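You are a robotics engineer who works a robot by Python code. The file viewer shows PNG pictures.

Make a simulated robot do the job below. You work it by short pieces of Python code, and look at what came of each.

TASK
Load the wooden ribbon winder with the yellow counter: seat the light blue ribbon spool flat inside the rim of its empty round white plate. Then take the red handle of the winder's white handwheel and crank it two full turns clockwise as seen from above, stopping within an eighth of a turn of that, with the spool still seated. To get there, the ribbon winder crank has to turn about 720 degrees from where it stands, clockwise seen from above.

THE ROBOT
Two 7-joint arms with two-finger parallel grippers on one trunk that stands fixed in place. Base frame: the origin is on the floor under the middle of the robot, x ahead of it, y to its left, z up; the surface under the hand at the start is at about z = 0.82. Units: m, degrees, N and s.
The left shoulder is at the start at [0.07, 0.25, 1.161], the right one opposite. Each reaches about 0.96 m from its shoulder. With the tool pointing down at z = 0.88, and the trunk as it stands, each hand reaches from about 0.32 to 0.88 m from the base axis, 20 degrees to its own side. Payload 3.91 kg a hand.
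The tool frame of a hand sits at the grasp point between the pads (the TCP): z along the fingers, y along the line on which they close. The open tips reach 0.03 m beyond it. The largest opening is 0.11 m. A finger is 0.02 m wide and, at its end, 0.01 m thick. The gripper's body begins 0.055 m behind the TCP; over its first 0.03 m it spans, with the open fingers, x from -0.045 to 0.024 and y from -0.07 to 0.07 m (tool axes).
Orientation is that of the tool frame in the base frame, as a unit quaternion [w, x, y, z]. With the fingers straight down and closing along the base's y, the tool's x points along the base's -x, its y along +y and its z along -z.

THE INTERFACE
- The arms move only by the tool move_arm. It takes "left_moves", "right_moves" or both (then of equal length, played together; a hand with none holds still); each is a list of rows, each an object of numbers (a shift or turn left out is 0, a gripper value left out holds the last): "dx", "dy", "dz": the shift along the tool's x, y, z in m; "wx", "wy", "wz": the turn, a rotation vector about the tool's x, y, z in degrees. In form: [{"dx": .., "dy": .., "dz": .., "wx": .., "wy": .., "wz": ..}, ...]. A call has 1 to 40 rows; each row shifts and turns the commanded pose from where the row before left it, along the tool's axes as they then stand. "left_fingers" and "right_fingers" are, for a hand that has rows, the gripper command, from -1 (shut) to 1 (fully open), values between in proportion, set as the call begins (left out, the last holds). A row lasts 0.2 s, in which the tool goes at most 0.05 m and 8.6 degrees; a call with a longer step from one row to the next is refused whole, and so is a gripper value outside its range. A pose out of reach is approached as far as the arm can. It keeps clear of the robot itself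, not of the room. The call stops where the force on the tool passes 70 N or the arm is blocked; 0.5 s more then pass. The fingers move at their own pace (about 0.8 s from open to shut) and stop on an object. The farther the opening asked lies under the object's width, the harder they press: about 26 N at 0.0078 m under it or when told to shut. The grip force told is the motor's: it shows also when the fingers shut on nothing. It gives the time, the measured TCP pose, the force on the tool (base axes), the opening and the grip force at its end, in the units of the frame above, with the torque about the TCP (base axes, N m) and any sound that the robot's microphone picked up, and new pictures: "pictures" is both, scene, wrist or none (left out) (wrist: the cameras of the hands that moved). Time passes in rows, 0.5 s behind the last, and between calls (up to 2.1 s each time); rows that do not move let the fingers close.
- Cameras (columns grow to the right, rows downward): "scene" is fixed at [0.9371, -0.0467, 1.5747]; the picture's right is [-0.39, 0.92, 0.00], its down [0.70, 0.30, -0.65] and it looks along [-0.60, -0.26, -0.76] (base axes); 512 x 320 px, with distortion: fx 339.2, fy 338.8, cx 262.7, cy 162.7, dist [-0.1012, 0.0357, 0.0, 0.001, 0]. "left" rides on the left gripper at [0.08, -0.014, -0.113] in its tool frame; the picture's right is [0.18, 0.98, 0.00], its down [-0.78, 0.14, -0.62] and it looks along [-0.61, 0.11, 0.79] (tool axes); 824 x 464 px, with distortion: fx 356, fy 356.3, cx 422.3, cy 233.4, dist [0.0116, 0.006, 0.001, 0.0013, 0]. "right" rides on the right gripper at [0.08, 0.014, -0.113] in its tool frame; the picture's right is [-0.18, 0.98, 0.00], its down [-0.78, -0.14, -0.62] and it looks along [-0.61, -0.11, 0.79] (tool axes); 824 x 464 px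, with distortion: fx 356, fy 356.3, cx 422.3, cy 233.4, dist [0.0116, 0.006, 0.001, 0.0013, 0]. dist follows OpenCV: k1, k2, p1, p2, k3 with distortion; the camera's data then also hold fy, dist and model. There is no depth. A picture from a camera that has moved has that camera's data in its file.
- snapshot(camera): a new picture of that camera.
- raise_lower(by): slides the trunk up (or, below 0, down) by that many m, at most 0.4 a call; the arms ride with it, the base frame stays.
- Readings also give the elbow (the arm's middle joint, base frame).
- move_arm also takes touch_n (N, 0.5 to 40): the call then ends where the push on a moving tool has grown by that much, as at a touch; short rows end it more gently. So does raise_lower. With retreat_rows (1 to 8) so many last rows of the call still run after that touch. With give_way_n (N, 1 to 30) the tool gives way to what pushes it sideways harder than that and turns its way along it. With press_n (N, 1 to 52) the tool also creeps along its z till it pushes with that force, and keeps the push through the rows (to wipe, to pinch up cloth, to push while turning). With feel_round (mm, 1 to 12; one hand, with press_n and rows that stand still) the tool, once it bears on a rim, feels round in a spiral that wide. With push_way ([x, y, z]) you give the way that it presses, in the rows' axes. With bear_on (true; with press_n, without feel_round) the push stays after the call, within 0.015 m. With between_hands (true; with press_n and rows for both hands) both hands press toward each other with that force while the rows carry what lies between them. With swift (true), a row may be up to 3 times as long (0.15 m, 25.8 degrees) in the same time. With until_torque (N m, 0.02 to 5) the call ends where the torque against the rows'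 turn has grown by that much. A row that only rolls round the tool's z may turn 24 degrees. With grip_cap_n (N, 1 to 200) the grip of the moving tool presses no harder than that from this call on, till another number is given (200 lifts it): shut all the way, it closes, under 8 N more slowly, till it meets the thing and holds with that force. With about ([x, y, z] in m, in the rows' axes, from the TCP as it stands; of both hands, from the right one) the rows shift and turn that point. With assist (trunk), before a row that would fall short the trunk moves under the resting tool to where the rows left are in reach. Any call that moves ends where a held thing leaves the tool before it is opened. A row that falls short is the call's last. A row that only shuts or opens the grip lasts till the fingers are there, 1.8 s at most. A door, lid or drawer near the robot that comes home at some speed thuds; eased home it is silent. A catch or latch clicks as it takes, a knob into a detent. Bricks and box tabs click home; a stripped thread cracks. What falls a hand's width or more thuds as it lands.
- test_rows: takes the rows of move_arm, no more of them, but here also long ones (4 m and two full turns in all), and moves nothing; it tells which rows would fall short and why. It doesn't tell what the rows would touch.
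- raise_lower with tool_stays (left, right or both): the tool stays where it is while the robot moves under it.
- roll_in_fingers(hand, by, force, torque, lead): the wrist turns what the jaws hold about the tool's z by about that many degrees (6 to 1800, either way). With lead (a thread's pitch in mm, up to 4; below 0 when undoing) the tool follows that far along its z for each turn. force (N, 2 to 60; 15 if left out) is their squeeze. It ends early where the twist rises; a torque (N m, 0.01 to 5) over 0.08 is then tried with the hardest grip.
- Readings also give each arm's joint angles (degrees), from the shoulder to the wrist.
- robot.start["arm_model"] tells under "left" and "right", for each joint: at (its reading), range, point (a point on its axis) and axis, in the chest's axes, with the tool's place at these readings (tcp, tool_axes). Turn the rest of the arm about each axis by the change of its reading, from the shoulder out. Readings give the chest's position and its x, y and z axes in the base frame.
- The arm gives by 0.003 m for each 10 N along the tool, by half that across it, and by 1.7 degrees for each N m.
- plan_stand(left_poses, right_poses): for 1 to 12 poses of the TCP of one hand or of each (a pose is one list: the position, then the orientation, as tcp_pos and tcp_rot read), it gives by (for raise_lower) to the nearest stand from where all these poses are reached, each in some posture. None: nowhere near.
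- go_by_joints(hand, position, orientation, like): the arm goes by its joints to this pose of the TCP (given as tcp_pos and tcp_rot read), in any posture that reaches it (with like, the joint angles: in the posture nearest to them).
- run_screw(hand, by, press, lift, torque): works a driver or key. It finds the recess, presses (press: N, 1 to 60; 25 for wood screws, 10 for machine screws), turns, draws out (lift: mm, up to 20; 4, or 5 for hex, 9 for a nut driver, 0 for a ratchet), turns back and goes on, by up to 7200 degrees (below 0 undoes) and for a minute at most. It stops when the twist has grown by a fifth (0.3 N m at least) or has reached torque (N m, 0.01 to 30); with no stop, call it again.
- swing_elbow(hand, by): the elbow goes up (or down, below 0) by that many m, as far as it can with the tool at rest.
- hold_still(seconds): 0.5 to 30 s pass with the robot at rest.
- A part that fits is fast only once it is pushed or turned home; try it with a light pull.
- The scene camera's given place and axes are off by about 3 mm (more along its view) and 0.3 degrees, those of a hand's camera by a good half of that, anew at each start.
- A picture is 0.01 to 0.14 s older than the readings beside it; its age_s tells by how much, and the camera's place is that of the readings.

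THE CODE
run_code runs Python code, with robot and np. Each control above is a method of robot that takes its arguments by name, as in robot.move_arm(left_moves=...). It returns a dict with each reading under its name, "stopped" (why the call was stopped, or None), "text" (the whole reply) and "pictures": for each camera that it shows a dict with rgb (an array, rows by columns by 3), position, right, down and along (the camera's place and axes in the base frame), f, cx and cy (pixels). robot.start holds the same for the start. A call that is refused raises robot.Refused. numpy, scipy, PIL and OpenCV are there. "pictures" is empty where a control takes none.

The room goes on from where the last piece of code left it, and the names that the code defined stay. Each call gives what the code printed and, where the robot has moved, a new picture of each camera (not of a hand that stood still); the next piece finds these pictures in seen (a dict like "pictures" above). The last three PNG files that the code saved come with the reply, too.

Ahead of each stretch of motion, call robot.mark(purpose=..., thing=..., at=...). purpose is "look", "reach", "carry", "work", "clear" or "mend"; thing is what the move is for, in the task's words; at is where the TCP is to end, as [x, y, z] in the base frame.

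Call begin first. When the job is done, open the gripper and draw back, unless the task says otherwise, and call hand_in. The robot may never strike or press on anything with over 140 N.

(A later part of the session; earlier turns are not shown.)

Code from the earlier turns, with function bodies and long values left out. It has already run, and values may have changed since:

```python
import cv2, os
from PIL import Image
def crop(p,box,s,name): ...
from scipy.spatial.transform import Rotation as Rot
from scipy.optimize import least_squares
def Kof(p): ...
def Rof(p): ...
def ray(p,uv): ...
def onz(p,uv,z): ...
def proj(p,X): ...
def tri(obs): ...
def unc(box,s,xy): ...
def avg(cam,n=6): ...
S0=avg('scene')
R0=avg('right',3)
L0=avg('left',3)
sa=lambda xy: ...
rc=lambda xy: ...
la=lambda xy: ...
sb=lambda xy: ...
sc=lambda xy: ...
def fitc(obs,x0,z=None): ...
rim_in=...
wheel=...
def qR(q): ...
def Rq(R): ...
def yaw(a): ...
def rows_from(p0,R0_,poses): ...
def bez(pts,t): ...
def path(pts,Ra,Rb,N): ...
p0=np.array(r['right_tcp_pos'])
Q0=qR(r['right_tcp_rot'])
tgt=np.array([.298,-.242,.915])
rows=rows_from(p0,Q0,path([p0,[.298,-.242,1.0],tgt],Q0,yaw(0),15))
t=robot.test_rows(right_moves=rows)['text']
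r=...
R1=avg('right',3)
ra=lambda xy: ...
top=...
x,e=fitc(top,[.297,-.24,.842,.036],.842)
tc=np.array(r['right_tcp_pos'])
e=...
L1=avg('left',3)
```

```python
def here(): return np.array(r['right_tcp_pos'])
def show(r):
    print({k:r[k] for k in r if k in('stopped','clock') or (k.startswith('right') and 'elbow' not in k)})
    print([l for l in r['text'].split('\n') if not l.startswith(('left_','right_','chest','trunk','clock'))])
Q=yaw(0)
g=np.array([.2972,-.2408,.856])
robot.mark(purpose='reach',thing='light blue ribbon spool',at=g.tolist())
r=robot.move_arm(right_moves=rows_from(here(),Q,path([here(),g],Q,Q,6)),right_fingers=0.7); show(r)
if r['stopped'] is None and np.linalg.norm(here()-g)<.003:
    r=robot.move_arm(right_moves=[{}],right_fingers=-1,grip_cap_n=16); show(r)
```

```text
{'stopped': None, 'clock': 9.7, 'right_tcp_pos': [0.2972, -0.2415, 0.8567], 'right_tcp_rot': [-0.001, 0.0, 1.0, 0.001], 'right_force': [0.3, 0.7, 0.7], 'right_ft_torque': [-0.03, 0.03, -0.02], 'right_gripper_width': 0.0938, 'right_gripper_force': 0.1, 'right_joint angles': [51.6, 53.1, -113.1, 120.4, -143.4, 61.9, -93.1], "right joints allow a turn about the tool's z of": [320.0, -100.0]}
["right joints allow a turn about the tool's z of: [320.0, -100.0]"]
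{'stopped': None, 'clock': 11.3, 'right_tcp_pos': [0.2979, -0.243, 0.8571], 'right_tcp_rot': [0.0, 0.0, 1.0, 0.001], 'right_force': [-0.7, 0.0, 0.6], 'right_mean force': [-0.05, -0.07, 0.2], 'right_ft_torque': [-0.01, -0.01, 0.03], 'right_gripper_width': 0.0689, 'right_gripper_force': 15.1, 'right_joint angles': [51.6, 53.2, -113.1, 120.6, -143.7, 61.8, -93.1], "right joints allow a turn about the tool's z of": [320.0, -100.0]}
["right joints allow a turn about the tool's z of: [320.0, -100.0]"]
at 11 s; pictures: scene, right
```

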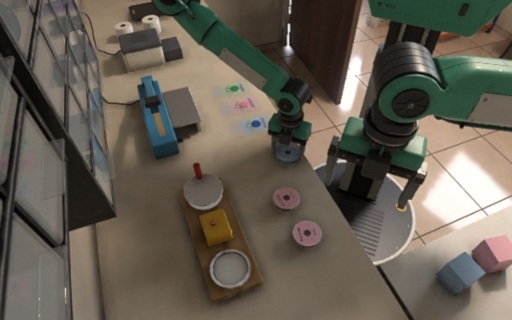

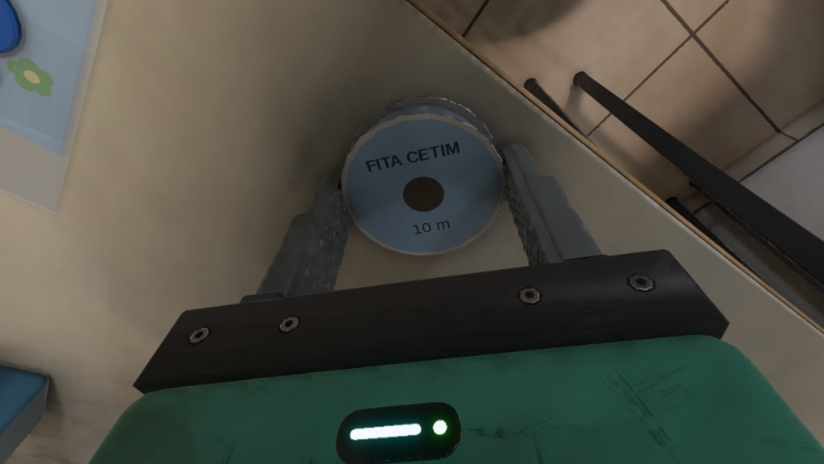

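```python
R2=seen['right']; tc2=here()
robot.mark(purpose='carry',thing='light blue ribbon spool',at=[.683,-.235,.878])
h=np.array([.683,-.235,.94])
ps=path([here(),here()+[0,0,.14],[.66,-.225,1.03],h],Q,Q,18)
print(np.array([p for p,_ in ps]))
rows=rows_from(here(),Q,ps)
t=robot.test_rows(right_moves=rows)['text'];print(t)
if 'every row' in t:
    r=robot.move_arm(right_moves=rows); show(r)
```

```text
[[ 0.298  -0.243   0.8606]
 [ 0.2991 -0.2429  0.8709]
 [ 0.3039 -0.2427  0.8872]
 [ 0.3154 -0.2422  0.9071]
 [ 0.335  -0.2412  0.9275]
 [ 0.3621 -0.24    0.9461]
 [ 0.3949 -0.2386  0.9617]
 [ 0.4317 -0.2371  0.9741]
 [ 0.4707 -0.2356  0.9829]
 [ 0.5103 -0.2343  0.9883]
 [ 0.549  -0.2332  0.9902]
 [ 0.5854 -0.2324  0.9887]
 [ 0.6179 -0.232   0.9837]
 [ 0.6451 -0.2321  0.9754]
 [ 0.6652 -0.2327  0.9644]
 [ 0.6772 -0.2337  0.9525]
 [ 0.682  -0.2346  0.9433]
 [ 0.683  -0.235   0.94  ]]
every row is in reach
{'stopped': None, 'clock': 15.1, 'right_tcp_pos': [0.683, -0.234, 0.9407], 'right_tcp_rot': [0.0, 0.0, 1.0, 0.001], 'right_force': [-0.1, 0.4, -0.5], 'right_ft_torque': [0.01, 0.01, -0.01], 'right_gripper_width': 0.0689, 'right_gripper_force': 15.0, 'right_joint angles': [70.7, 30.6, -98.0, 67.4, -99.3, 67.0, -140.1], "right joints allow a turn about the tool's z of": [320.0, -30.0]}
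["right joints allow a turn about the tool's z of: [320.0, -30.0]"]
at 15 s; pictures: scene, right
```

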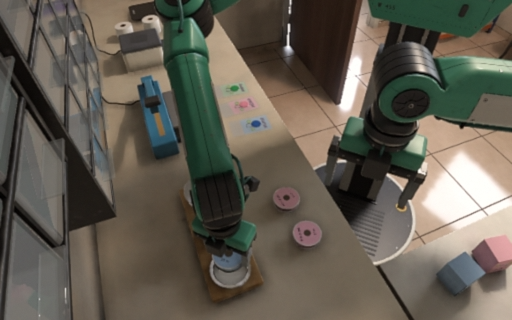

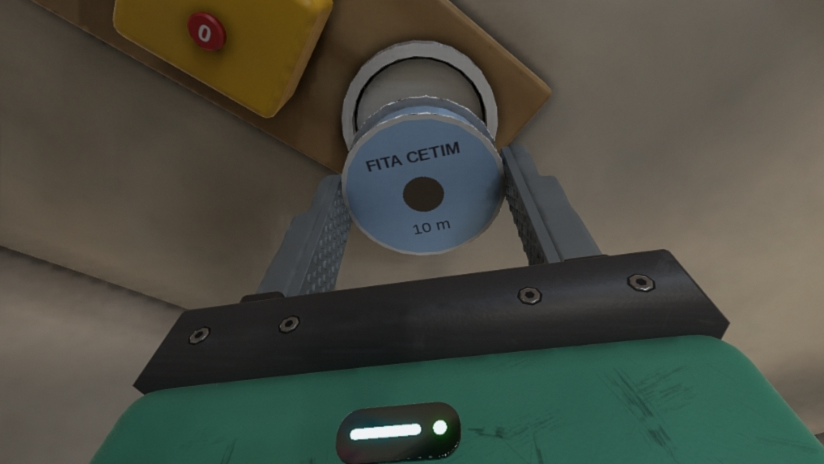

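```python
R3=avg('right',3);print(R3['position'],R3['along'],R2['position'],R2['along'])
crop(R3,(330,30,560,260),5,'a.png')
L2=avg('left',3);crop(L2,(40,0,340,200),4,'b.png')
```

```text
[ 0.603  -0.22    1.0534] [ 0.6073 -0.1063 -0.7874] [ 0.2179 -0.2279  0.9712] [ 0.6061 -0.1069 -0.7881]
at 15 s; pictures: a.png, b.png
```

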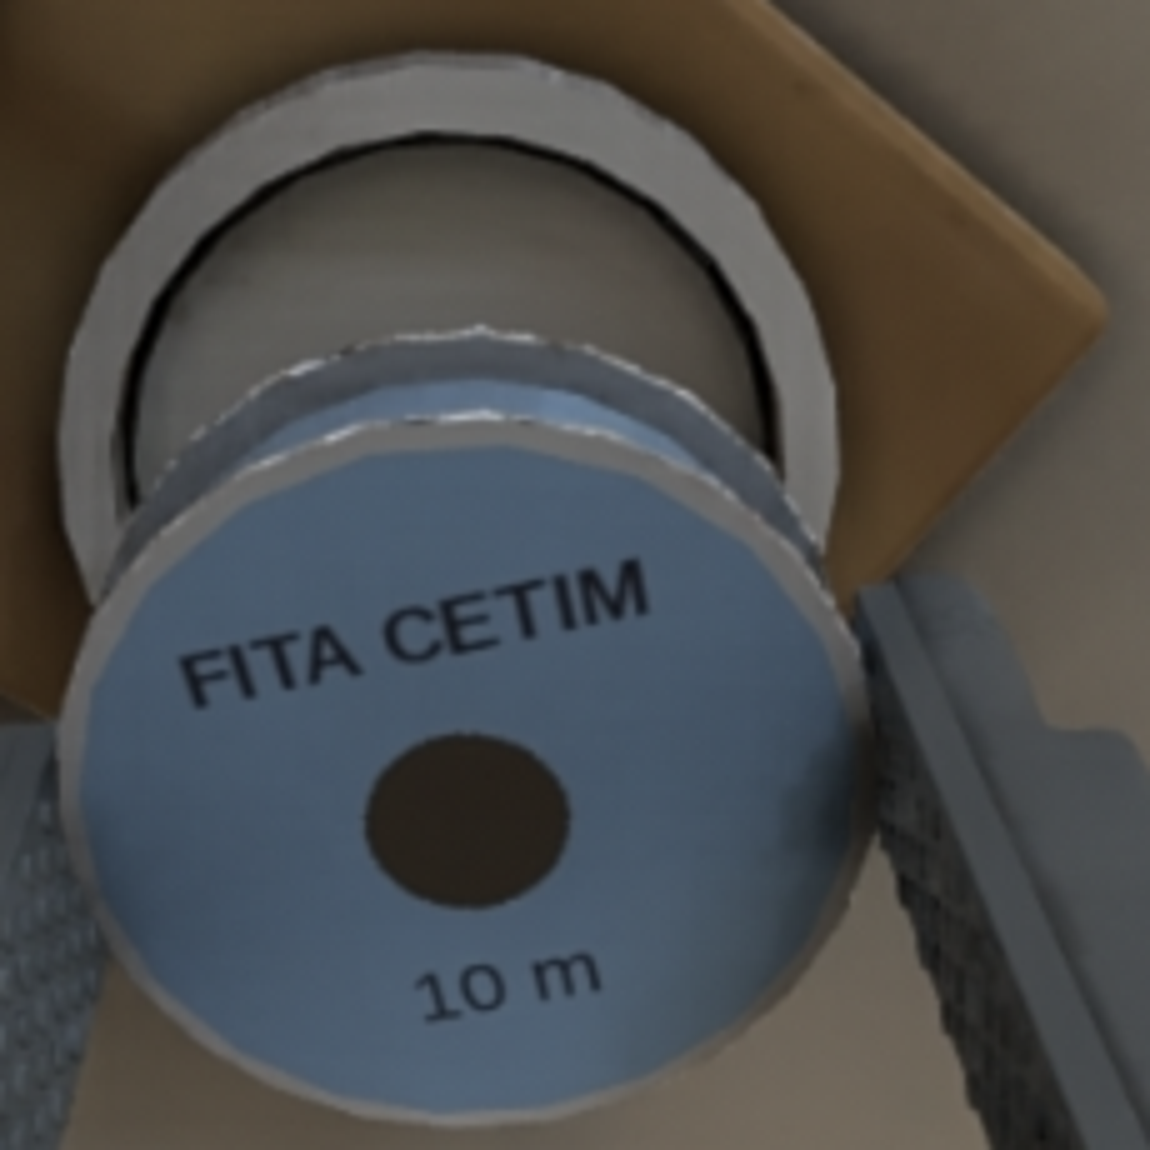

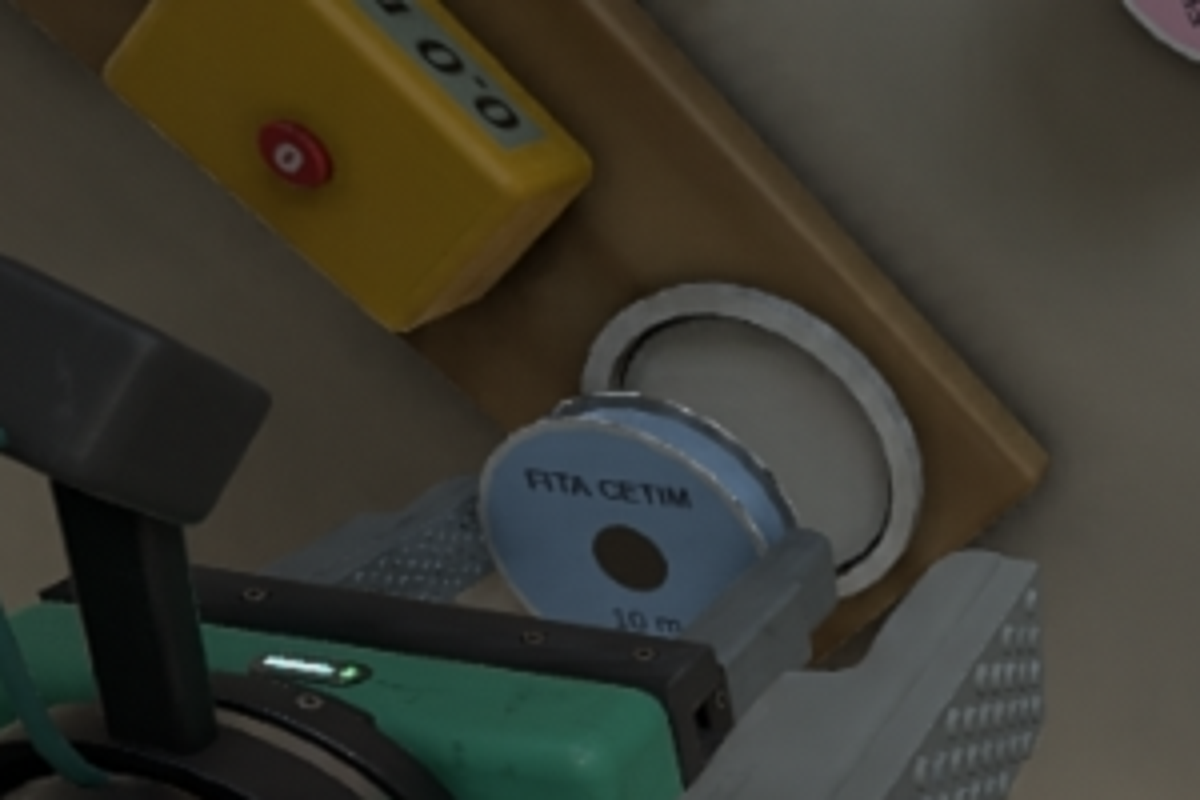

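```python
r3=lambda xy:(R3,unc((330,30),5,xy)); l2=lambda xy:(L2,unc((40,0),4,xy))
ri=[r3(q) for q in [(112,450),(130,350),(190,245),(290,168),(435,129),(560,150),(660,207),(752,320),(780,420)]]
ro=[r3(q) for q in [(58,450),(70,345),(103,265),(835,390),(840,470),(802,285),(70,540)]]
for z in (.847,.85,.853): print('rim',fitc(ri,[.68,-.23,.85,.04],z),fitc(ro,[.68,-.23,.85,.04],z))
print('with scene',fitc(ri+rim_in[:8],[.68,-.23,.85,.04]))
sp=[r3(q) for q in [(482,412),(56,765),(876,770),(470,1127),(200,1040),(750,1025),(150,545),(780,525)]]
for z in (.922,.925,.928): print('spool',fitc(sp,[.68,-.23,.92,.035],z))
print('spool by left', onz(*l2((630,558)),.925), 'rim by left (.6863,-.2311)')
print('button',tri([sc((301,508)),(R3,(204.5,32.5))]))
```

```text
rim (array([ 0.6836, -0.2356,  0.847 ,  0.0398]), 8e-05) (array([ 0.6839, -0.2355,  0.847 ,  0.0464]), 8e-05)
rim (array([ 0.6825, -0.2354,  0.85  ,  0.0393]), 8e-05) (array([ 0.6827, -0.2352,  0.85  ,  0.0457]), 8e-05)
rim (array([ 0.6813, -0.2352,  0.853 ,  0.0387]), 7e-05) (array([ 0.6816, -0.235 ,  0.853 ,  0.045 ]), 8e-05)
with scene (array([ 0.6824, -0.2354,  0.8505,  0.0393]), 0.0003)
spool (array([ 0.6828, -0.2335,  0.922 ,  0.0351]), 0.00022)
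spool (array([ 0.681 , -0.2332,  0.925 ,  0.0343]), 0.00022)
spool (array([ 0.6792, -0.2328,  0.928 ,  0.0335]), 0.00021)
spool by left [ 0.6833 -0.2297  0.925 ] rim by left (.6863,-.2311)
button (array([ 0.6123, -0.3121,  0.8873]), [0.0008, 0.0008])
at 15 s; pictures: none, as the robot has not moved
```

```python
robot.mark(purpose='carry',thing='light blue ribbon spool',at=[.684,-.2355,.880])
a=here(); b=a+[.001,-.0015,-.046]
r=robot.move_arm(right_moves=rows_from(a,Q,path([a,b],Q,Q,5))); show(r)
if r['stopped'] is None:
    r=robot.move_arm(right_moves=[dict(dz=.002)]*11,touch_n=3); show(r)
```

```text
{'stopped': None, 'clock': 16.6, 'right_tcp_pos': [0.6831, -0.2343, 0.8944], 'right_tcp_rot': [0.0, -0.001, 1.0, 0.001], 'right_force': [-0.7, 0.0, -1.3], 'right_ft_torque': [-0.01, 0.02, 0.03], 'right_gripper_width': 0.0689, 'right_gripper_force': 15.1, 'right_joint angles': [66.9, 27.7, -98.4, 61.1, -99.8, 63.4, -142.9], "right joints allow a turn about the tool's z of": [320.0, -20.0]}
["right joints allow a turn about the tool's z of: [320.0, -20.0]"]
{'stopped': "stopped in row 8 (right hand): the force on the tool changed by as much as was asked; the commanded pose now lies on the row's line, as far along as the tool got", 'clock': 18.8, 'right_tcp_pos': [0.683, -0.233, 0.8803], 'right_tcp_rot': [0.001, -0.001, 1.0, 0.002], 'right_force': [-0.1, -0.1, 0.5], 'right_ft_torque': [0.01, -0.04, -0.01], 'right_gripper_width': 0.0689, 'right_gripper_force': 14.7, 'right_joint angles': [65.8, 26.7, -98.4, 59.1, -99.9, 62.4, -143.6], "right joints allow a turn about the tool's z of": [320.0, -20.0]}
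["right joints allow a turn about the tool's z of: [320.0, -20.0]", "stopped in row 8 (right hand): the force on the tool changed by as much as was asked; the commanded pose now lies on the row's line, as far along as the tool got"]
at 19 s; pictures: scene, right
```

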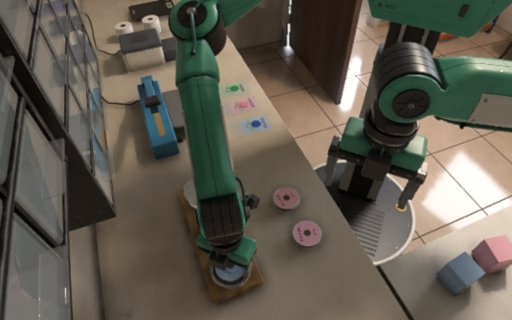

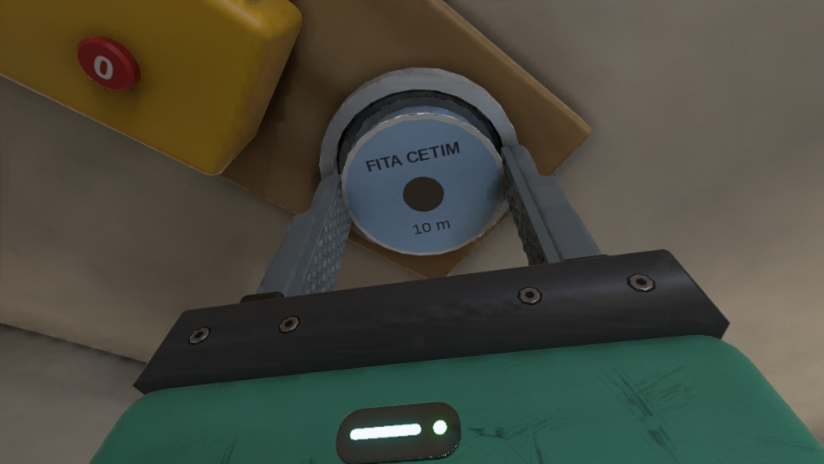

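```python
R4=avg('right',3);crop(R4,(310,55,540,265),5,'a.png')
L3=avg('left',3);crop(L3,(160,50,300,170),8,'b.png')
S3=avg('scene',4);crop(S3,(195,235,270,300),12,'c.png')
```

```text
at 19 s; pictures: a.png, b.png, c.png
```

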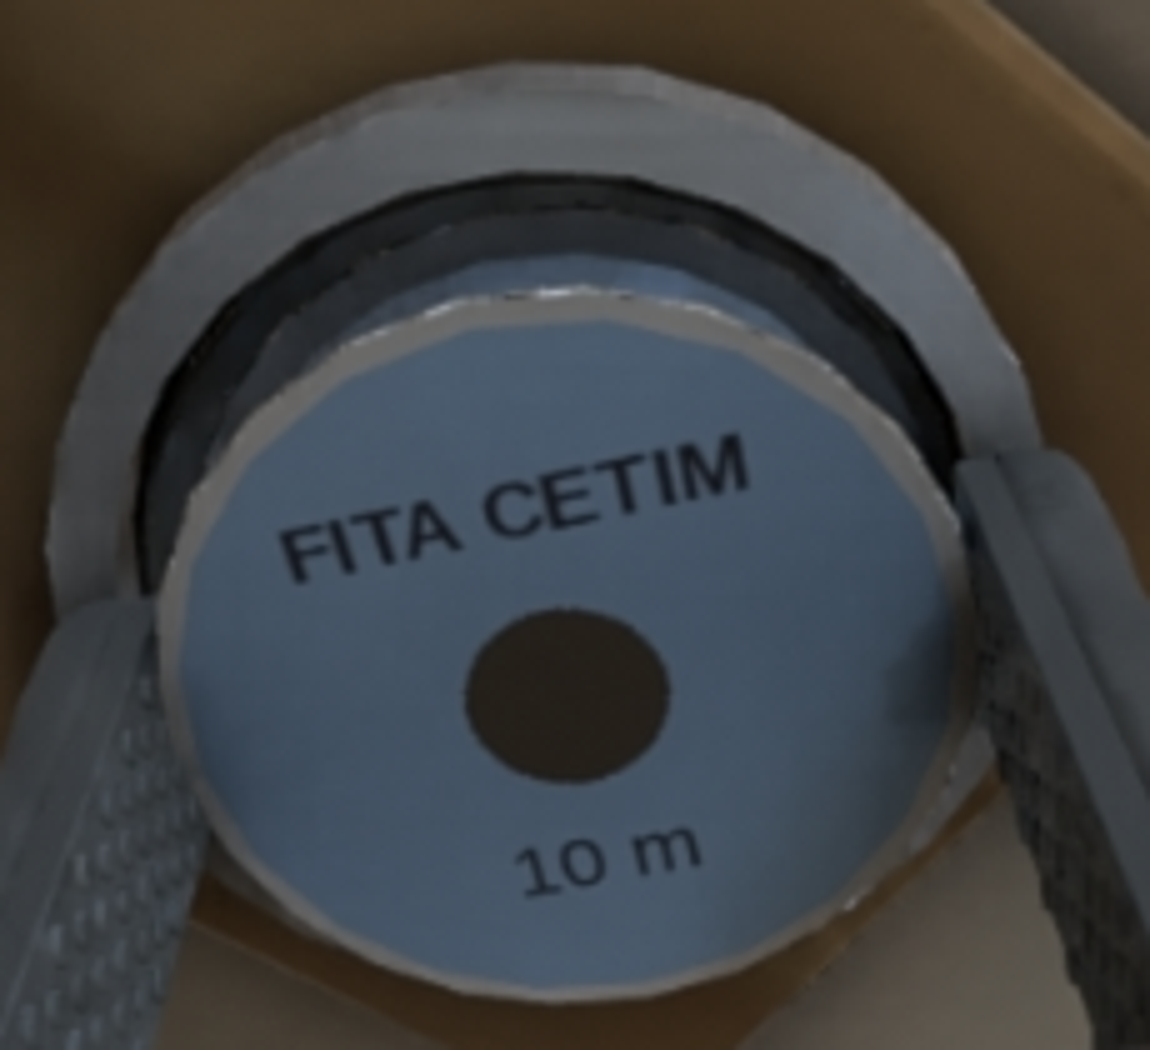

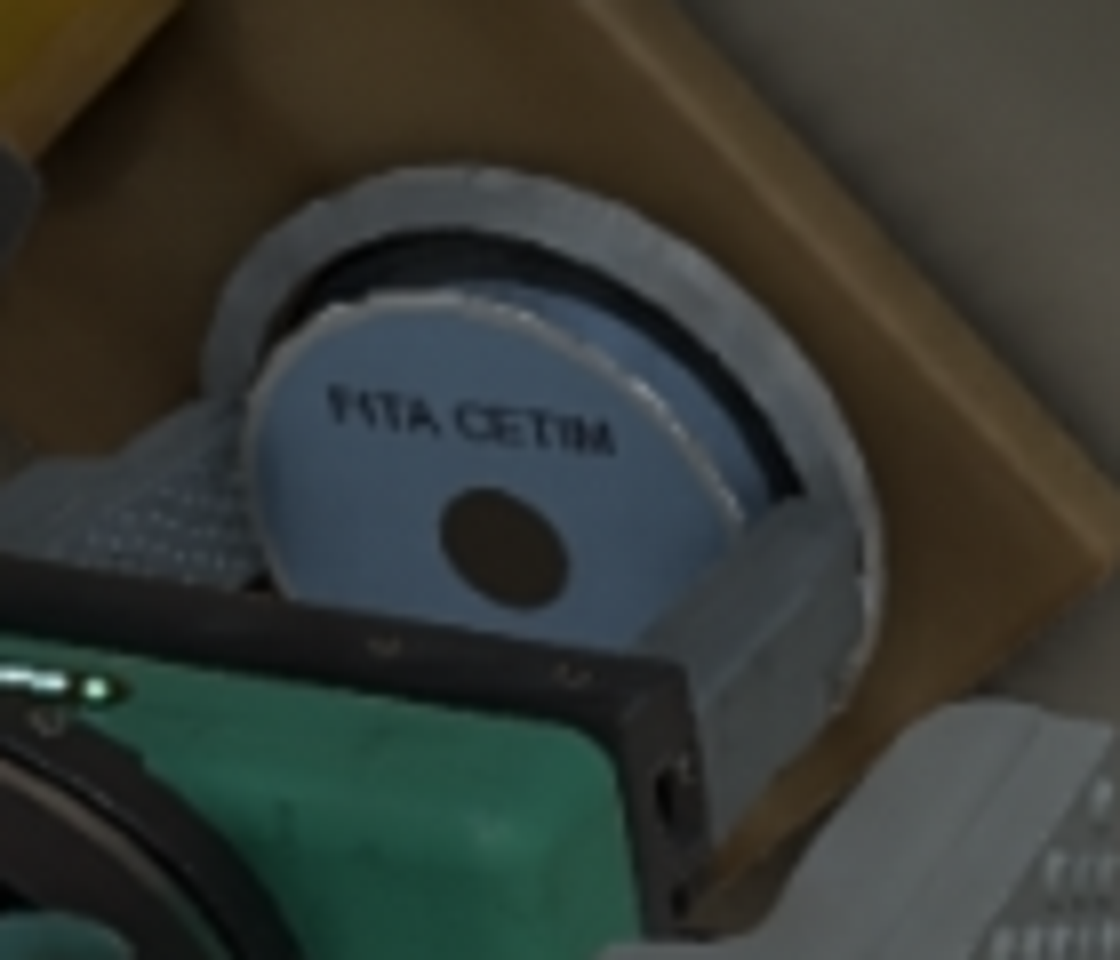

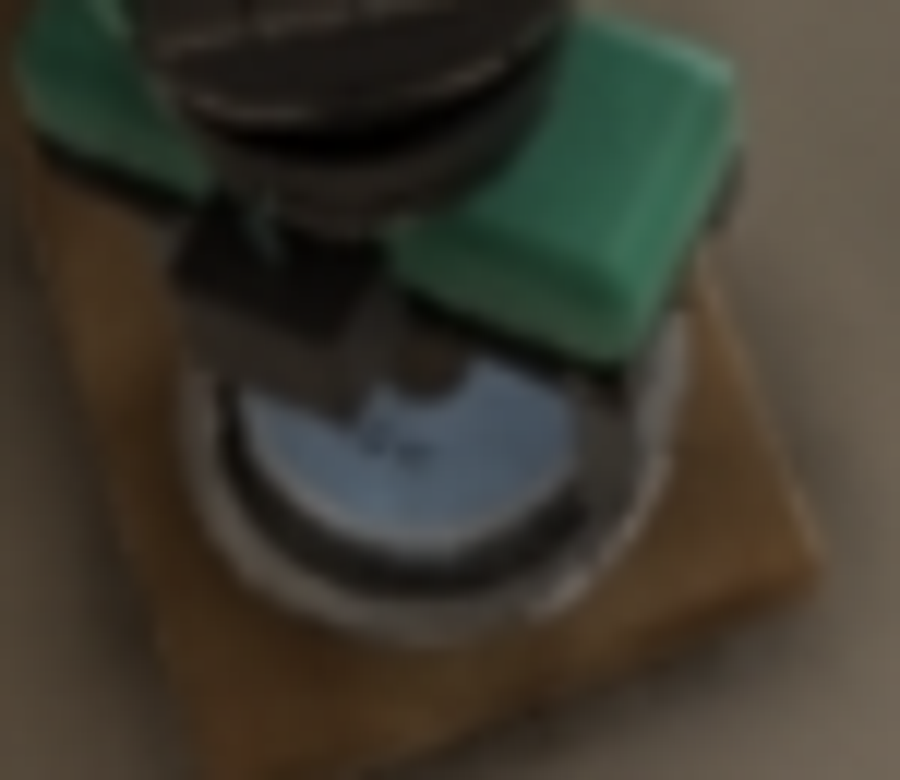

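```python
robot.mark(purpose='clear',thing='light blue ribbon spool',at=here().tolist())
r=robot.move_arm(right_moves=[{}],right_fingers=0.6); show(r)
if r['right_gripper_width']>.082:
    robot.mark(purpose='reach',thing='red handle of the handwheel',at=[.5097,-.409,.928])
    a=here(); h=np.array([.5097,-.409,.99]); Q2=yaw(-15)
    ps=path([a,a+[0,0,.15],[.55,-.37,1.03],h],Q,Q2,14)
    print(np.array([p for p,_ in ps]))
    rows=rows_from(a,Q,ps)
    t=robot.test_rows(right_moves=rows)['text'];print(t)
    if 'every row' in t:
        r=robot.move_arm(right_moves=rows); show(r); Q=Q2
```

```text
{'stopped': None, 'clock': 19.4, 'right_tcp_pos': [0.6828, -0.2335, 0.8803], 'right_tcp_rot': [0.0, 0.0, 1.0, 0.002], 'right_force': [0.1, 0.2, -0.4], 'right_mean force': [-0.03, 0.11, 0.03], 'right_ft_torque': [-0.04, 0.01, 0.01], 'right_gripper_width': 0.0879, 'right_gripper_force': 0.0, 'right_joint angles': [65.8, 26.8, -98.4, 59.2, -99.8, 62.4, -143.7], "right joints allow a turn about the tool's z of": [320.0, -20.0]}
["right joints allow a turn about the tool's z of: [320.0, -20.0]"]
[[ 0.6828 -0.2335  0.8844]
 [ 0.6823 -0.2341  0.8964]
 [ 0.68   -0.2363  0.9155]
 [ 0.674  -0.2425  0.9398]
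 [ 0.6621 -0.2548  0.9653]
 [ 0.6437 -0.2736  0.9873]
 [ 0.6207 -0.2971  1.0025]
 [ 0.596  -0.3222  1.0106]
 [ 0.572  -0.3467  1.0127]
 [ 0.5504 -0.3685  1.0102]
 [ 0.5326 -0.3864  1.0047]
 [ 0.5197 -0.3992  0.9979]
 [ 0.5121 -0.4066  0.9923]
 [ 0.5097 -0.409   0.99  ]]
every row is in reach
{'stopped': None, 'clock': 22.6, 'right_tcp_pos': [0.5102, -0.4107, 0.9911], 'right_tcp_rot': [0.001, 0.132, 0.991, 0.002], 'right_force': [0.1, 0.7, 0.7], 'right_ft_torque': [0.0, 0.0, 0.01], 'right_gripper_width': 0.0879, 'right_gripper_force': 0.1, 'right_joint angles': [70.2, 66.9, -98.4, 103.1, -104.8, 65.7, -125.0], "right joints allow a turn about the tool's z of": [300.0, -40.0]}
["right joints allow a turn about the tool's z of: [300.0, -40.0]"]
at 23 s; pictures: scene, right
```

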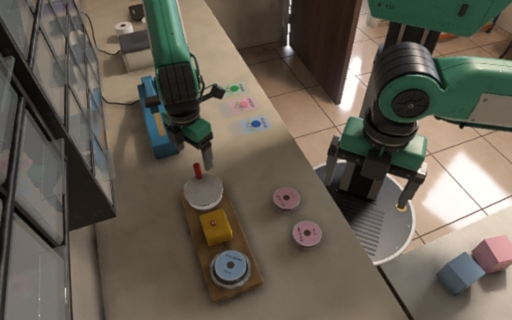

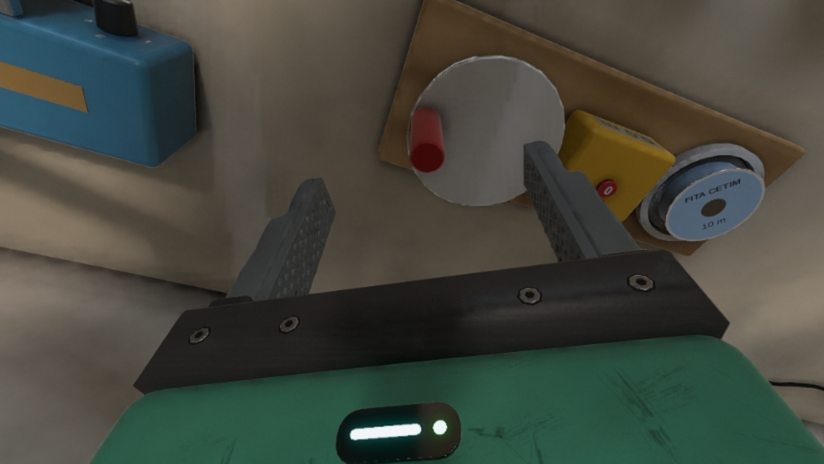

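```python
R5=avg('right',4);S5=avg('scene',5);print(R5['position'],R5['along']);crop(R5,(395,45,575,215),6,'a.png')
```

```text
[ 0.4358 -0.3768  1.1053] [ 0.5589 -0.2599 -0.7875]
at 23 s; pictures: a.png
```

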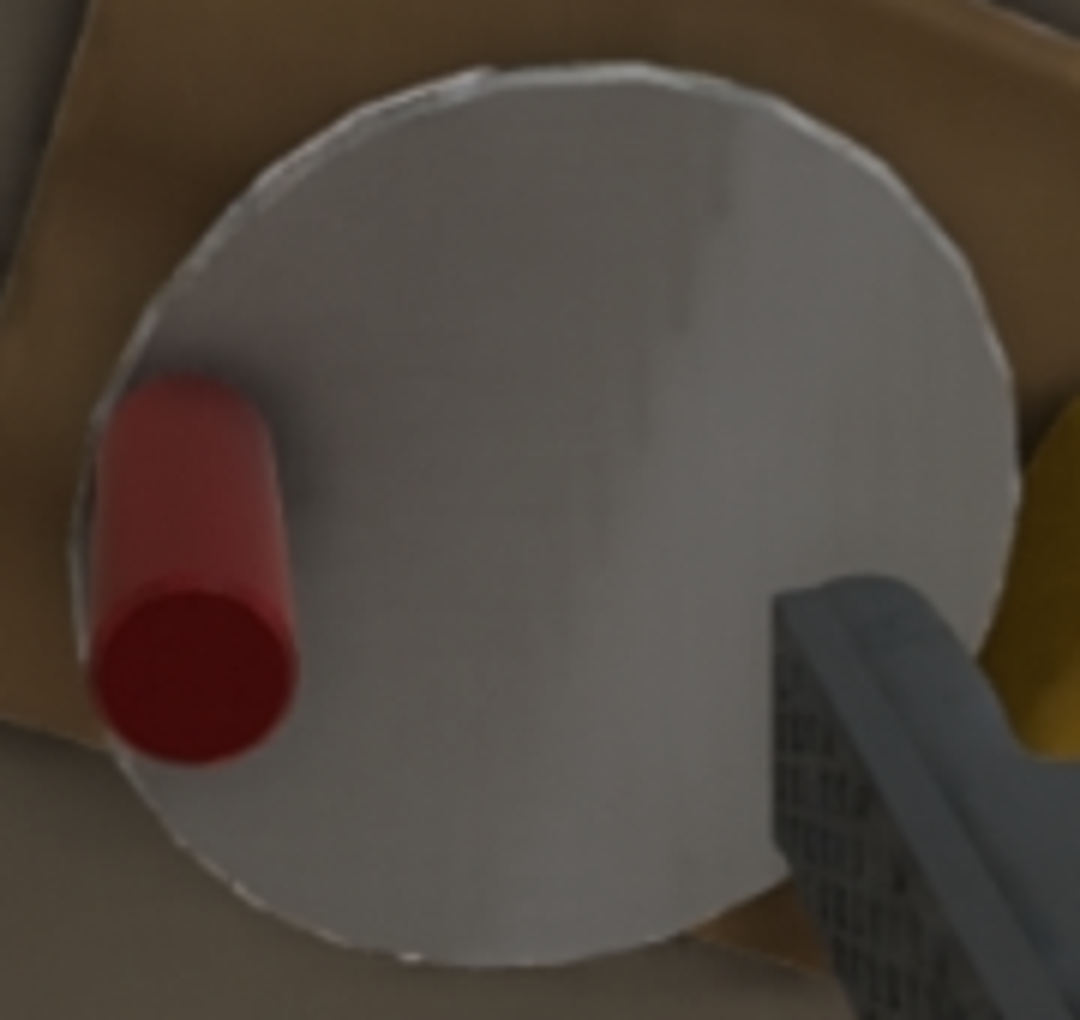

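```python
r5=lambda xy:(R5,unc((395,45),6,xy))
w5=[r5(q) for q in [(635,74),(770,108),(880,175),(960,268),(1008,380),(1020,490),(690,932),(550,964),(410,960),(280,918),(180,842),(115,757),(72,540),(160,310)]]
print(fitc(w5+wheel[:8],[.54,-.38,.89,.05]),fitc(w5+wheel,[.54,-.38,.89,.05]))
for z in (.888,.891,.894): print(fitc(w5,[.54,-.38,.89,.05],z), fitc([r5(q) for q in [(185,372),(100,455),(273,445),(125,395),(245,392)]],[.51,-.41,.89,.009],z))
print(tri([sa((219,209)),r5((193,674))]),tri([sa((219,209)),rc((334,412)),r5((193,674))]))
print(fitc([r5(q) for q in [(193,581),(88,678),(299,670),(192,768)]],[.51,-.41,.94,.009],.939))
```

```text
(array([ 0.5377, -0.38  ,  0.8912,  0.0491]), 0.00059) (array([ 0.5379, -0.3805,  0.8907,  0.0492]), 0.0008)
(array([ 0.5394, -0.3803,  0.888 ,  0.0499]), 0.00024) (array([ 0.5109, -0.4087,  0.888 ,  0.009 ]), 7e-05)
(array([ 0.538 , -0.3803,  0.891 ,  0.0492]), 0.00023) (array([ 0.5098, -0.4082,  0.891 ,  0.0089]), 7e-05)
(array([ 0.5365, -0.3803,  0.894 ,  0.0485]), 0.00023) (array([ 0.5088, -0.4078,  0.894 ,  0.0088]), 7e-05)
(array([ 0.5097, -0.4081,  0.9401]), [0.0002, 0.0002]) (array([ 0.5098, -0.4088,  0.9396]), [0.0007, 0.0009, 0.0004])
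(array([ 0.5106, -0.4086,  0.939 ,  0.0088]), 0.00015)
at 23 s; pictures: none, as the robot has not moved
```

```python
g=np.array([.5098,-.4083,.928])
robot.mark(purpose='reach',thing='red handle of the handwheel',at=g.tolist())
a=here()
r=robot.move_arm(right_moves=rows_from(a,Q,path([a,g+[0,-.0005,0]],Q,Q,6)),right_fingers=-0.3); show(r)
if r['stopped'] is None and np.linalg.norm(here()-g)<.003:
    r=robot.move_arm(right_moves=[{}],right_fingers=-1,grip_cap_n=10); show(r)
```

```text
{'stopped': None, 'clock': 24.4, 'right_tcp_pos': [0.5093, -0.41, 0.9272], 'right_tcp_rot': [0.001, 0.131, 0.991, 0.001], 'right_force': [-0.2, -0.2, -0.6], 'right_ft_torque': [-0.01, -0.03, 0.01], 'right_gripper_width': 0.0385, 'right_gripper_force': 0.1, 'right_joint angles': [65.9, 62.8, -101.7, 97.1, -107.3, 58.8, -124.6], "right joints allow a turn about the tool's z of": [300.0, -50.0]}
["right joints allow a turn about the tool's z of: [300.0, -50.0]"]
{'stopped': None, 'clock': 25.8, 'right_tcp_pos': [0.5094, -0.4094, 0.9279], 'right_tcp_rot': [0.001, 0.132, 0.991, 0.001], 'right_force': [1.1, 2.2, 0.3], 'right_mean force': [0.4, 0.16, -0.08], 'right_ft_torque': [-0.09, -0.06, 0.02], 'right_gripper_width': 0.0179, 'right_gripper_force': 10.9, 'right_joint angles': [66.0, 62.7, -101.6, 97.1, -107.3, 59.0, -124.5], "right joints allow a turn about the tool's z of": [300.0, -50.0]}
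["right joints allow a turn about the tool's z of: [300.0, -50.0]"]
at 26 s; pictures: scene, right
```

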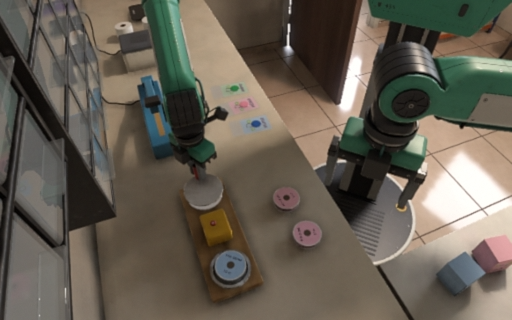

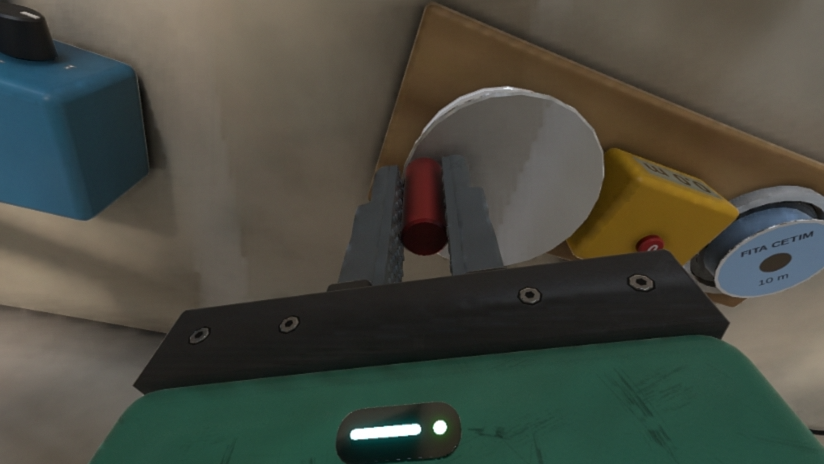

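```python
R6=seen['right']
th0=np.degrees(np.arctan2(-.028,-.0282)); RAD=.040
cir=lambda d: RAD*np.array([np.cos(np.radians(th0-d)),np.sin(np.radians(th0-d)),0])
C=here()-cir(0); done=0
def crank(to,step=12):
    global r,done
    N=int(np.ceil((to-done)/step)); ds=np.linspace(done,to,N+1)[1:]
    rows=rows_from(C+cir(done),Q,[(C+cir(d),Q) for d in ds])
    robot.mark(purpose='work',thing='red handle of the handwheel',at=(C+cir(to)).tolist())
    r=robot.move_arm(right_moves=rows); show(r); print('off',here()-C-cir(to))
    if r['stopped'] is None: done=to
print(robot.test_rows(right_moves=rows_from(C+cir(0),Q,[(C+cir(d),Q) for d in range(12,361,12)]))['text'])
crank(120)
```

```text
every row is in reach
{'stopped': None, 'clock': 28.2, 'right_tcp_pos': [0.5277, -0.3432, 0.9285], 'right_tcp_rot': [-0.001, 0.132, 0.991, 0.001], 'right_force': [-3.1, -1.4, 0.7], 'right_ft_torque': [-0.09, 0.13, -0.07], 'right_gripper_width': 0.0178, 'right_gripper_force': 10.0, 'right_joint angles': [65.9, 55.5, -100.4, 97.1, -109.2, 62.4, -117.0], "right joints allow a turn about the tool's z of": [300.0, -50.0]}
["right joints allow a turn about the tool's z of: [300.0, -50.0]"]
off [ 0.0001 -0.0007  0.0006]
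at 28 s; pictures: scene, right
```

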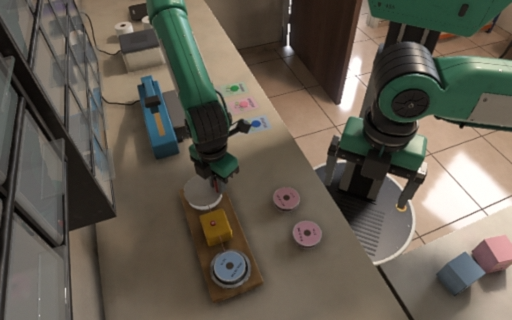

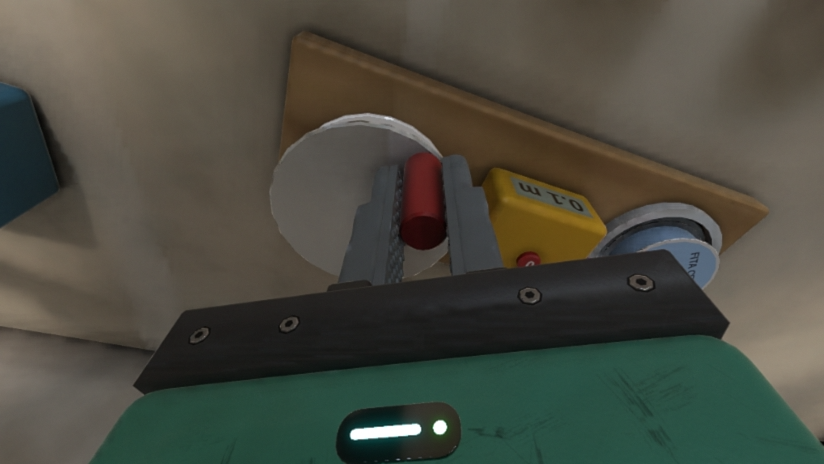

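```python
def handle(p,z=.9395):
    im=p['rgb'].astype(float); m=((im[...,0]>1.7*im[...,1])&(im[...,0]>1.7*im[...,2])&(im[...,0]>25)).astype(np.uint8)
    m[:, :385]=0;m[:,465:]=0;m[:120]=0;m[290:]=0
    c=max(cv2.findContours(m,cv2.RETR_EXTERNAL,cv2.CHAIN_APPROX_NONE)[0],key=len)[:,0]
    c=c[c[:,1]>c[:,1].max()-14]
    X=np.array([onz(p,uv,z)[:2] for uv in c.astype(float)])
    return least_squares(lambda x:np.linalg.norm(X-x,axis=1)-.0088,X.mean(0)-[.005,0]).x
def report(p):
    h=handle(p); d=np.r_[h-here()[:2],0]; v=h-[.538,-.3803]
    print('handle',h,'in tool',Q.inv().apply(d)[:2],'radius',np.linalg.norm(v),'cw deg',(th0-np.degrees(np.arctan2(v[1],v[0])))%360)
R7=seen['right']
print(handle(R6),R6['position']);report(R7);print(R7['position'])
print('board corner',onz(R6,(429,4),.838),onz(R7,(301,33),.838), onz(R5,(806,152),.838),onz(R7,(769,211),.838))
a=R6['rgb'][130:290,360:490];b=R7['rgb'][130:290,360:490]
crop(np.hstack([a,b]),(0,0,260,160),5,'a.png')
```

```text
[ 0.5025 -0.411 ] [ 0.4362 -0.3756  1.0419]
handle [ 0.5249 -0.3418] in tool [0.0031 0.0007] radius 0.04071533675825792 cw deg 115.99604663182384
[ 0.4553 -0.3079  1.0418]
board corner [ 0.4554 -0.3808  0.838 ] [ 0.4567 -0.3763  0.838 ] [ 0.683 -0.154  0.838] [ 0.6817 -0.1554  0.838 ]
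at 28 s; pictures: a.png
```

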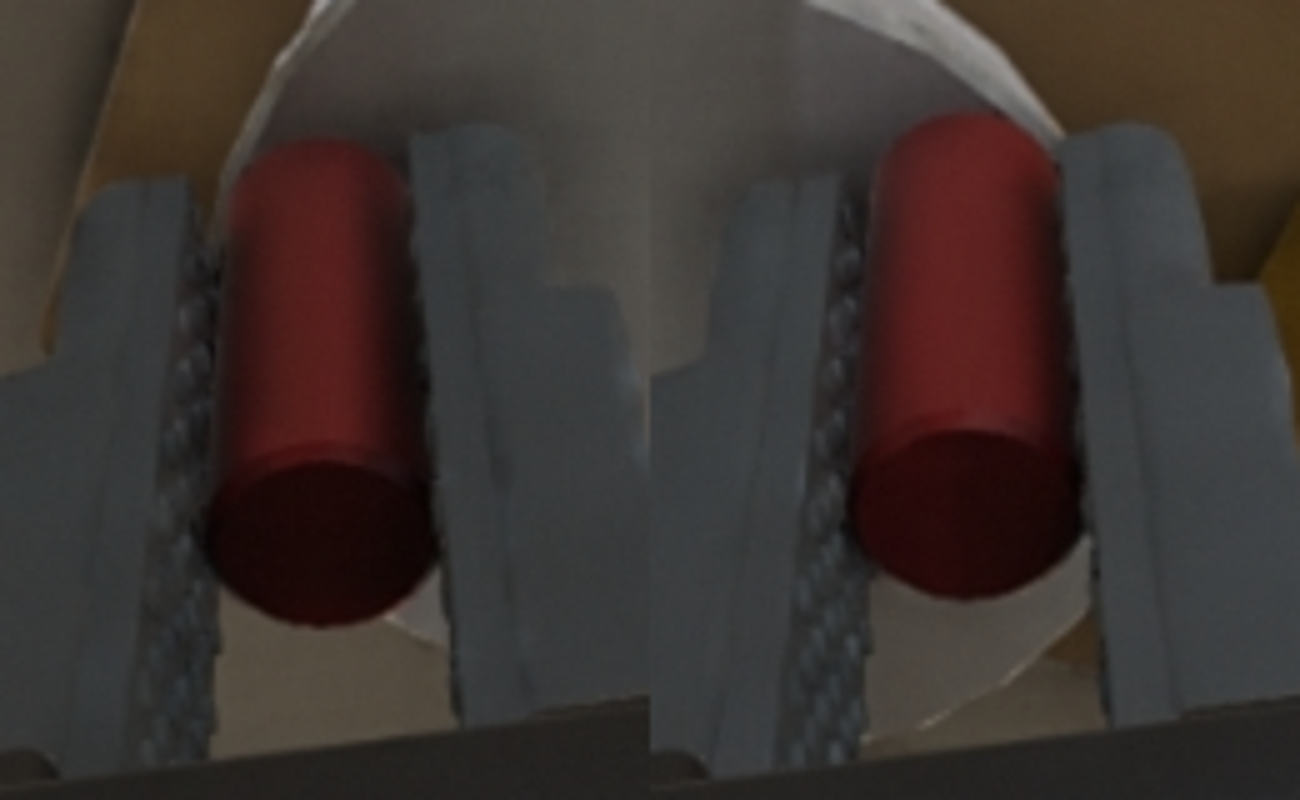

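```python
def crank(to,step=12,dC=(0,0,0)):
    global r,done,C
    N=int(np.ceil((to-done)/step)); ds=np.linspace(done,to,N+1)[1:]; dC=np.array(dC,float)
    rows=rows_from(C+cir(done),Q,[(C+dC*min(1,(i+1)/3)+cir(d),Q) for i,d in enumerate(ds)])
    C=C+dC
    robot.mark(purpose='work',thing='red handle of the handwheel',at=(C+cir(to)).tolist())
    r=robot.move_arm(right_moves=rows); show(r); print('off',here()-C-cir(to))
    if r['stopped'] is None: done=to
    p=avg('right',2); report(p); return p
R8=crank(192,dC=(0,.0008,0))
crop(np.hstack([p['rgb'][130:290,360:490] for p in (R6,R7,R8)]),(0,0,390,160),4,'a.png')
```

```text
{'stopped': None, 'clock': 29.8, 'right_tcp_pos': [0.5734, -0.3536, 0.9278], 'right_tcp_rot': [0.0, 0.132, 0.991, 0.001], 'right_force': [2.7, 6.0, -0.7], 'right_ft_torque': [-0.17, 0.11, -0.15], 'right_gripper_width': 0.0181, 'right_gripper_force': 10.6, 'right_joint angles': [67.8, 52.2, -100.2, 88.4, -104.4, 62.2, -123.7], "right joints allow a turn about the tool's z of": [300.0, -50.0]}
["right joints allow a turn about the tool's z of: [300.0, -50.0]"]
off [ 0.002   0.0052 -0.0001]
handle [ 0.5668 -0.3521] in tool [ 0.0068 -0.0003] radius 0.04028085459951119 cw deg 180.3763800288318
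at 30 s; pictures: scene, right, a.png
```

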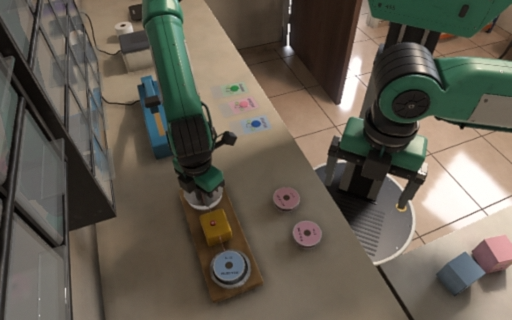

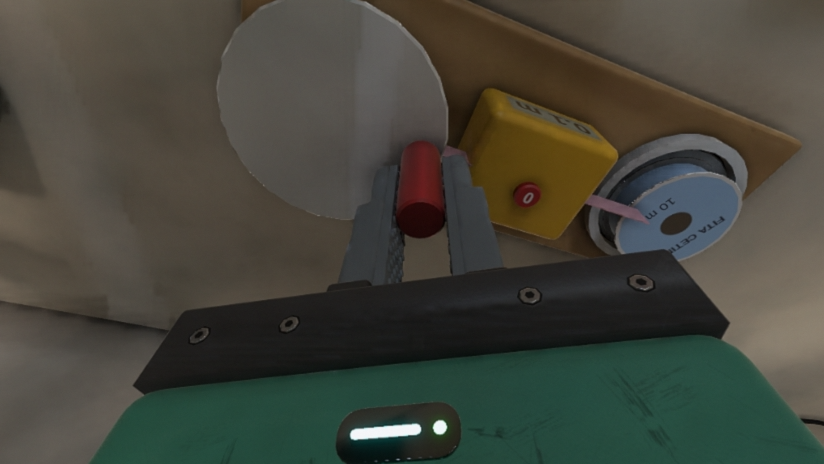

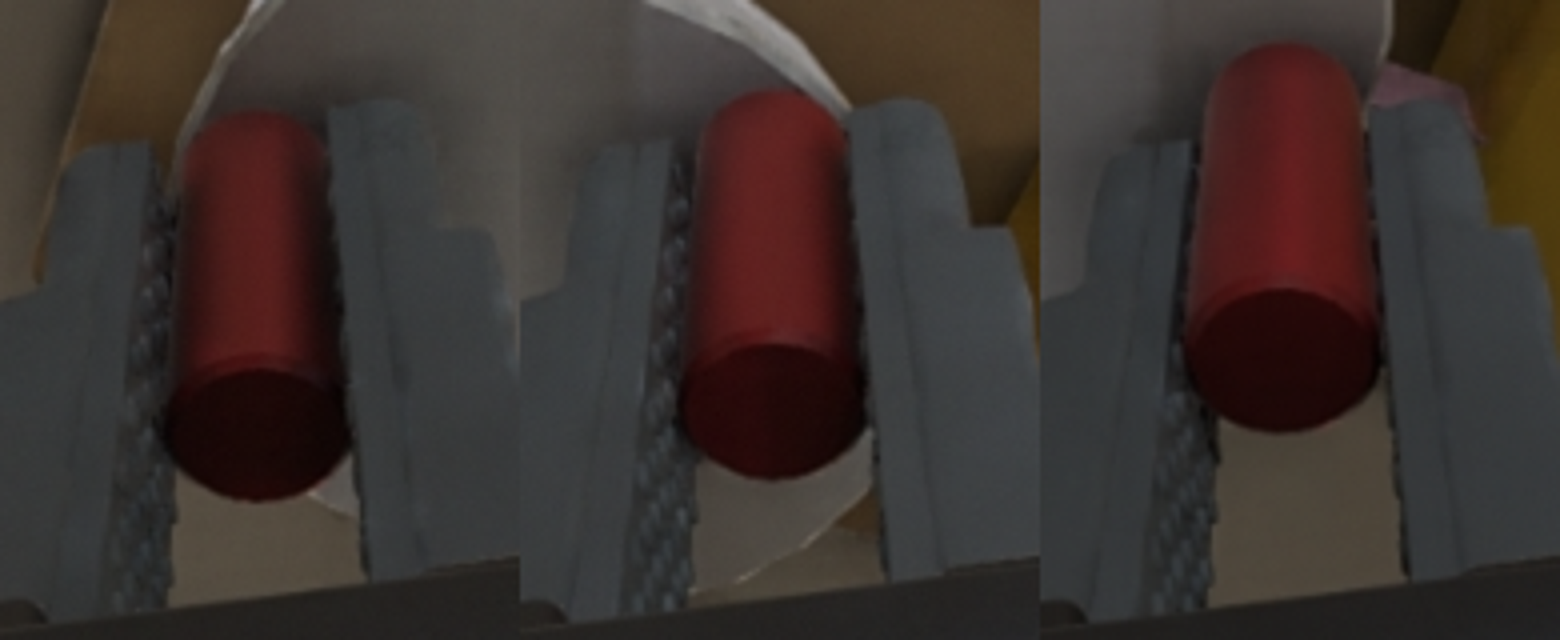

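```python
def edgefit(p,W,z,Rr,angs):
    g=cv2.GaussianBlur(p['rgb'].astype(np.float32),(0,0),.7); sat=(g[...,0]-g[...,2])/(g.sum(2)+1)
    pts=[]
    for a in np.radians(angs):
        rr=np.linspace(Rr-.005,Rr+.005,41); X=np.c_[W[0]+rr*np.cos(a),W[1]+rr*np.sin(a),np.full(41,z)]
        uv=proj(p,X).astype(np.float32)
        if uv[:,1].min()<1: continue
        v=cv2.remap(sat,uv[None,:,0],uv[None,:,1],cv2.INTER_LINEAR)[0]; k=np.argmax(np.gradient(v)); pts.append(X[k,:2])
    pts=np.array(pts); f=least_squares(lambda x:np.linalg.norm(pts-x[:2],axis=1)-x[2],[W[0],W[1],Rr],loss='cauchy',f_scale=.0005); return f.x,len(pts)
print(edgefit(R8,[.538,-.3803],.891,.0492,np.arange(90,370,6)),edgefit(R5,[.538,-.3803],.891,.0492,np.arange(90,370,6)))
S8=avg('scene',5)
crop(np.hstack([S0['rgb'][150:310,170:280],S8['rgb'][150:310,170:280]]),(0,0,220,160),6,'a.png')
# where would the wall cabinet's lower front edge be, for several heights?
ims=[]
for p in (R0,L0):
    im=p['rgb'].copy()
    for z,col in ((1.0,(255,0,0)),(1.1,(255,255,0)),(1.15,(0,255,255)),(1.2,(255,0,255))):
        X=onz(S0,unc((0,0),3,(347,649)),z)
        for s in np.arange(-1,.01,.01):
            Y=X+s*np.array([.7071,.7071,0])
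            if (Y-p['position'])@p['along']>.05:
                u=proj(p,Y)[0]
                if abs(u).max()<2000: cv2.circle(im,(int(u[0]),int(u[1])),2,col,-1)
    ims.append(im)
Image.fromarray(np.vstack(ims)).save('b.png')
W=np.array([.538,-.3803,0])
def co(p,Qa,d): T=Rot.from_euler('z',-d,degrees=True); return W+T.apply(p-W),T*Qa
a=here(); ps=[co(a,Q,d) for d in range(30,271,30)]
print(robot.test_rows(right_moves=rows_from(a,Q,ps))['text'])
```

```text
(array([ 0.5387, -0.3794,  0.0494]), 36) (array([ 0.5372, -0.3803,  0.0498]), 47)
every row is in reach
at 30 s; pictures: scene, a.png, b.png
```

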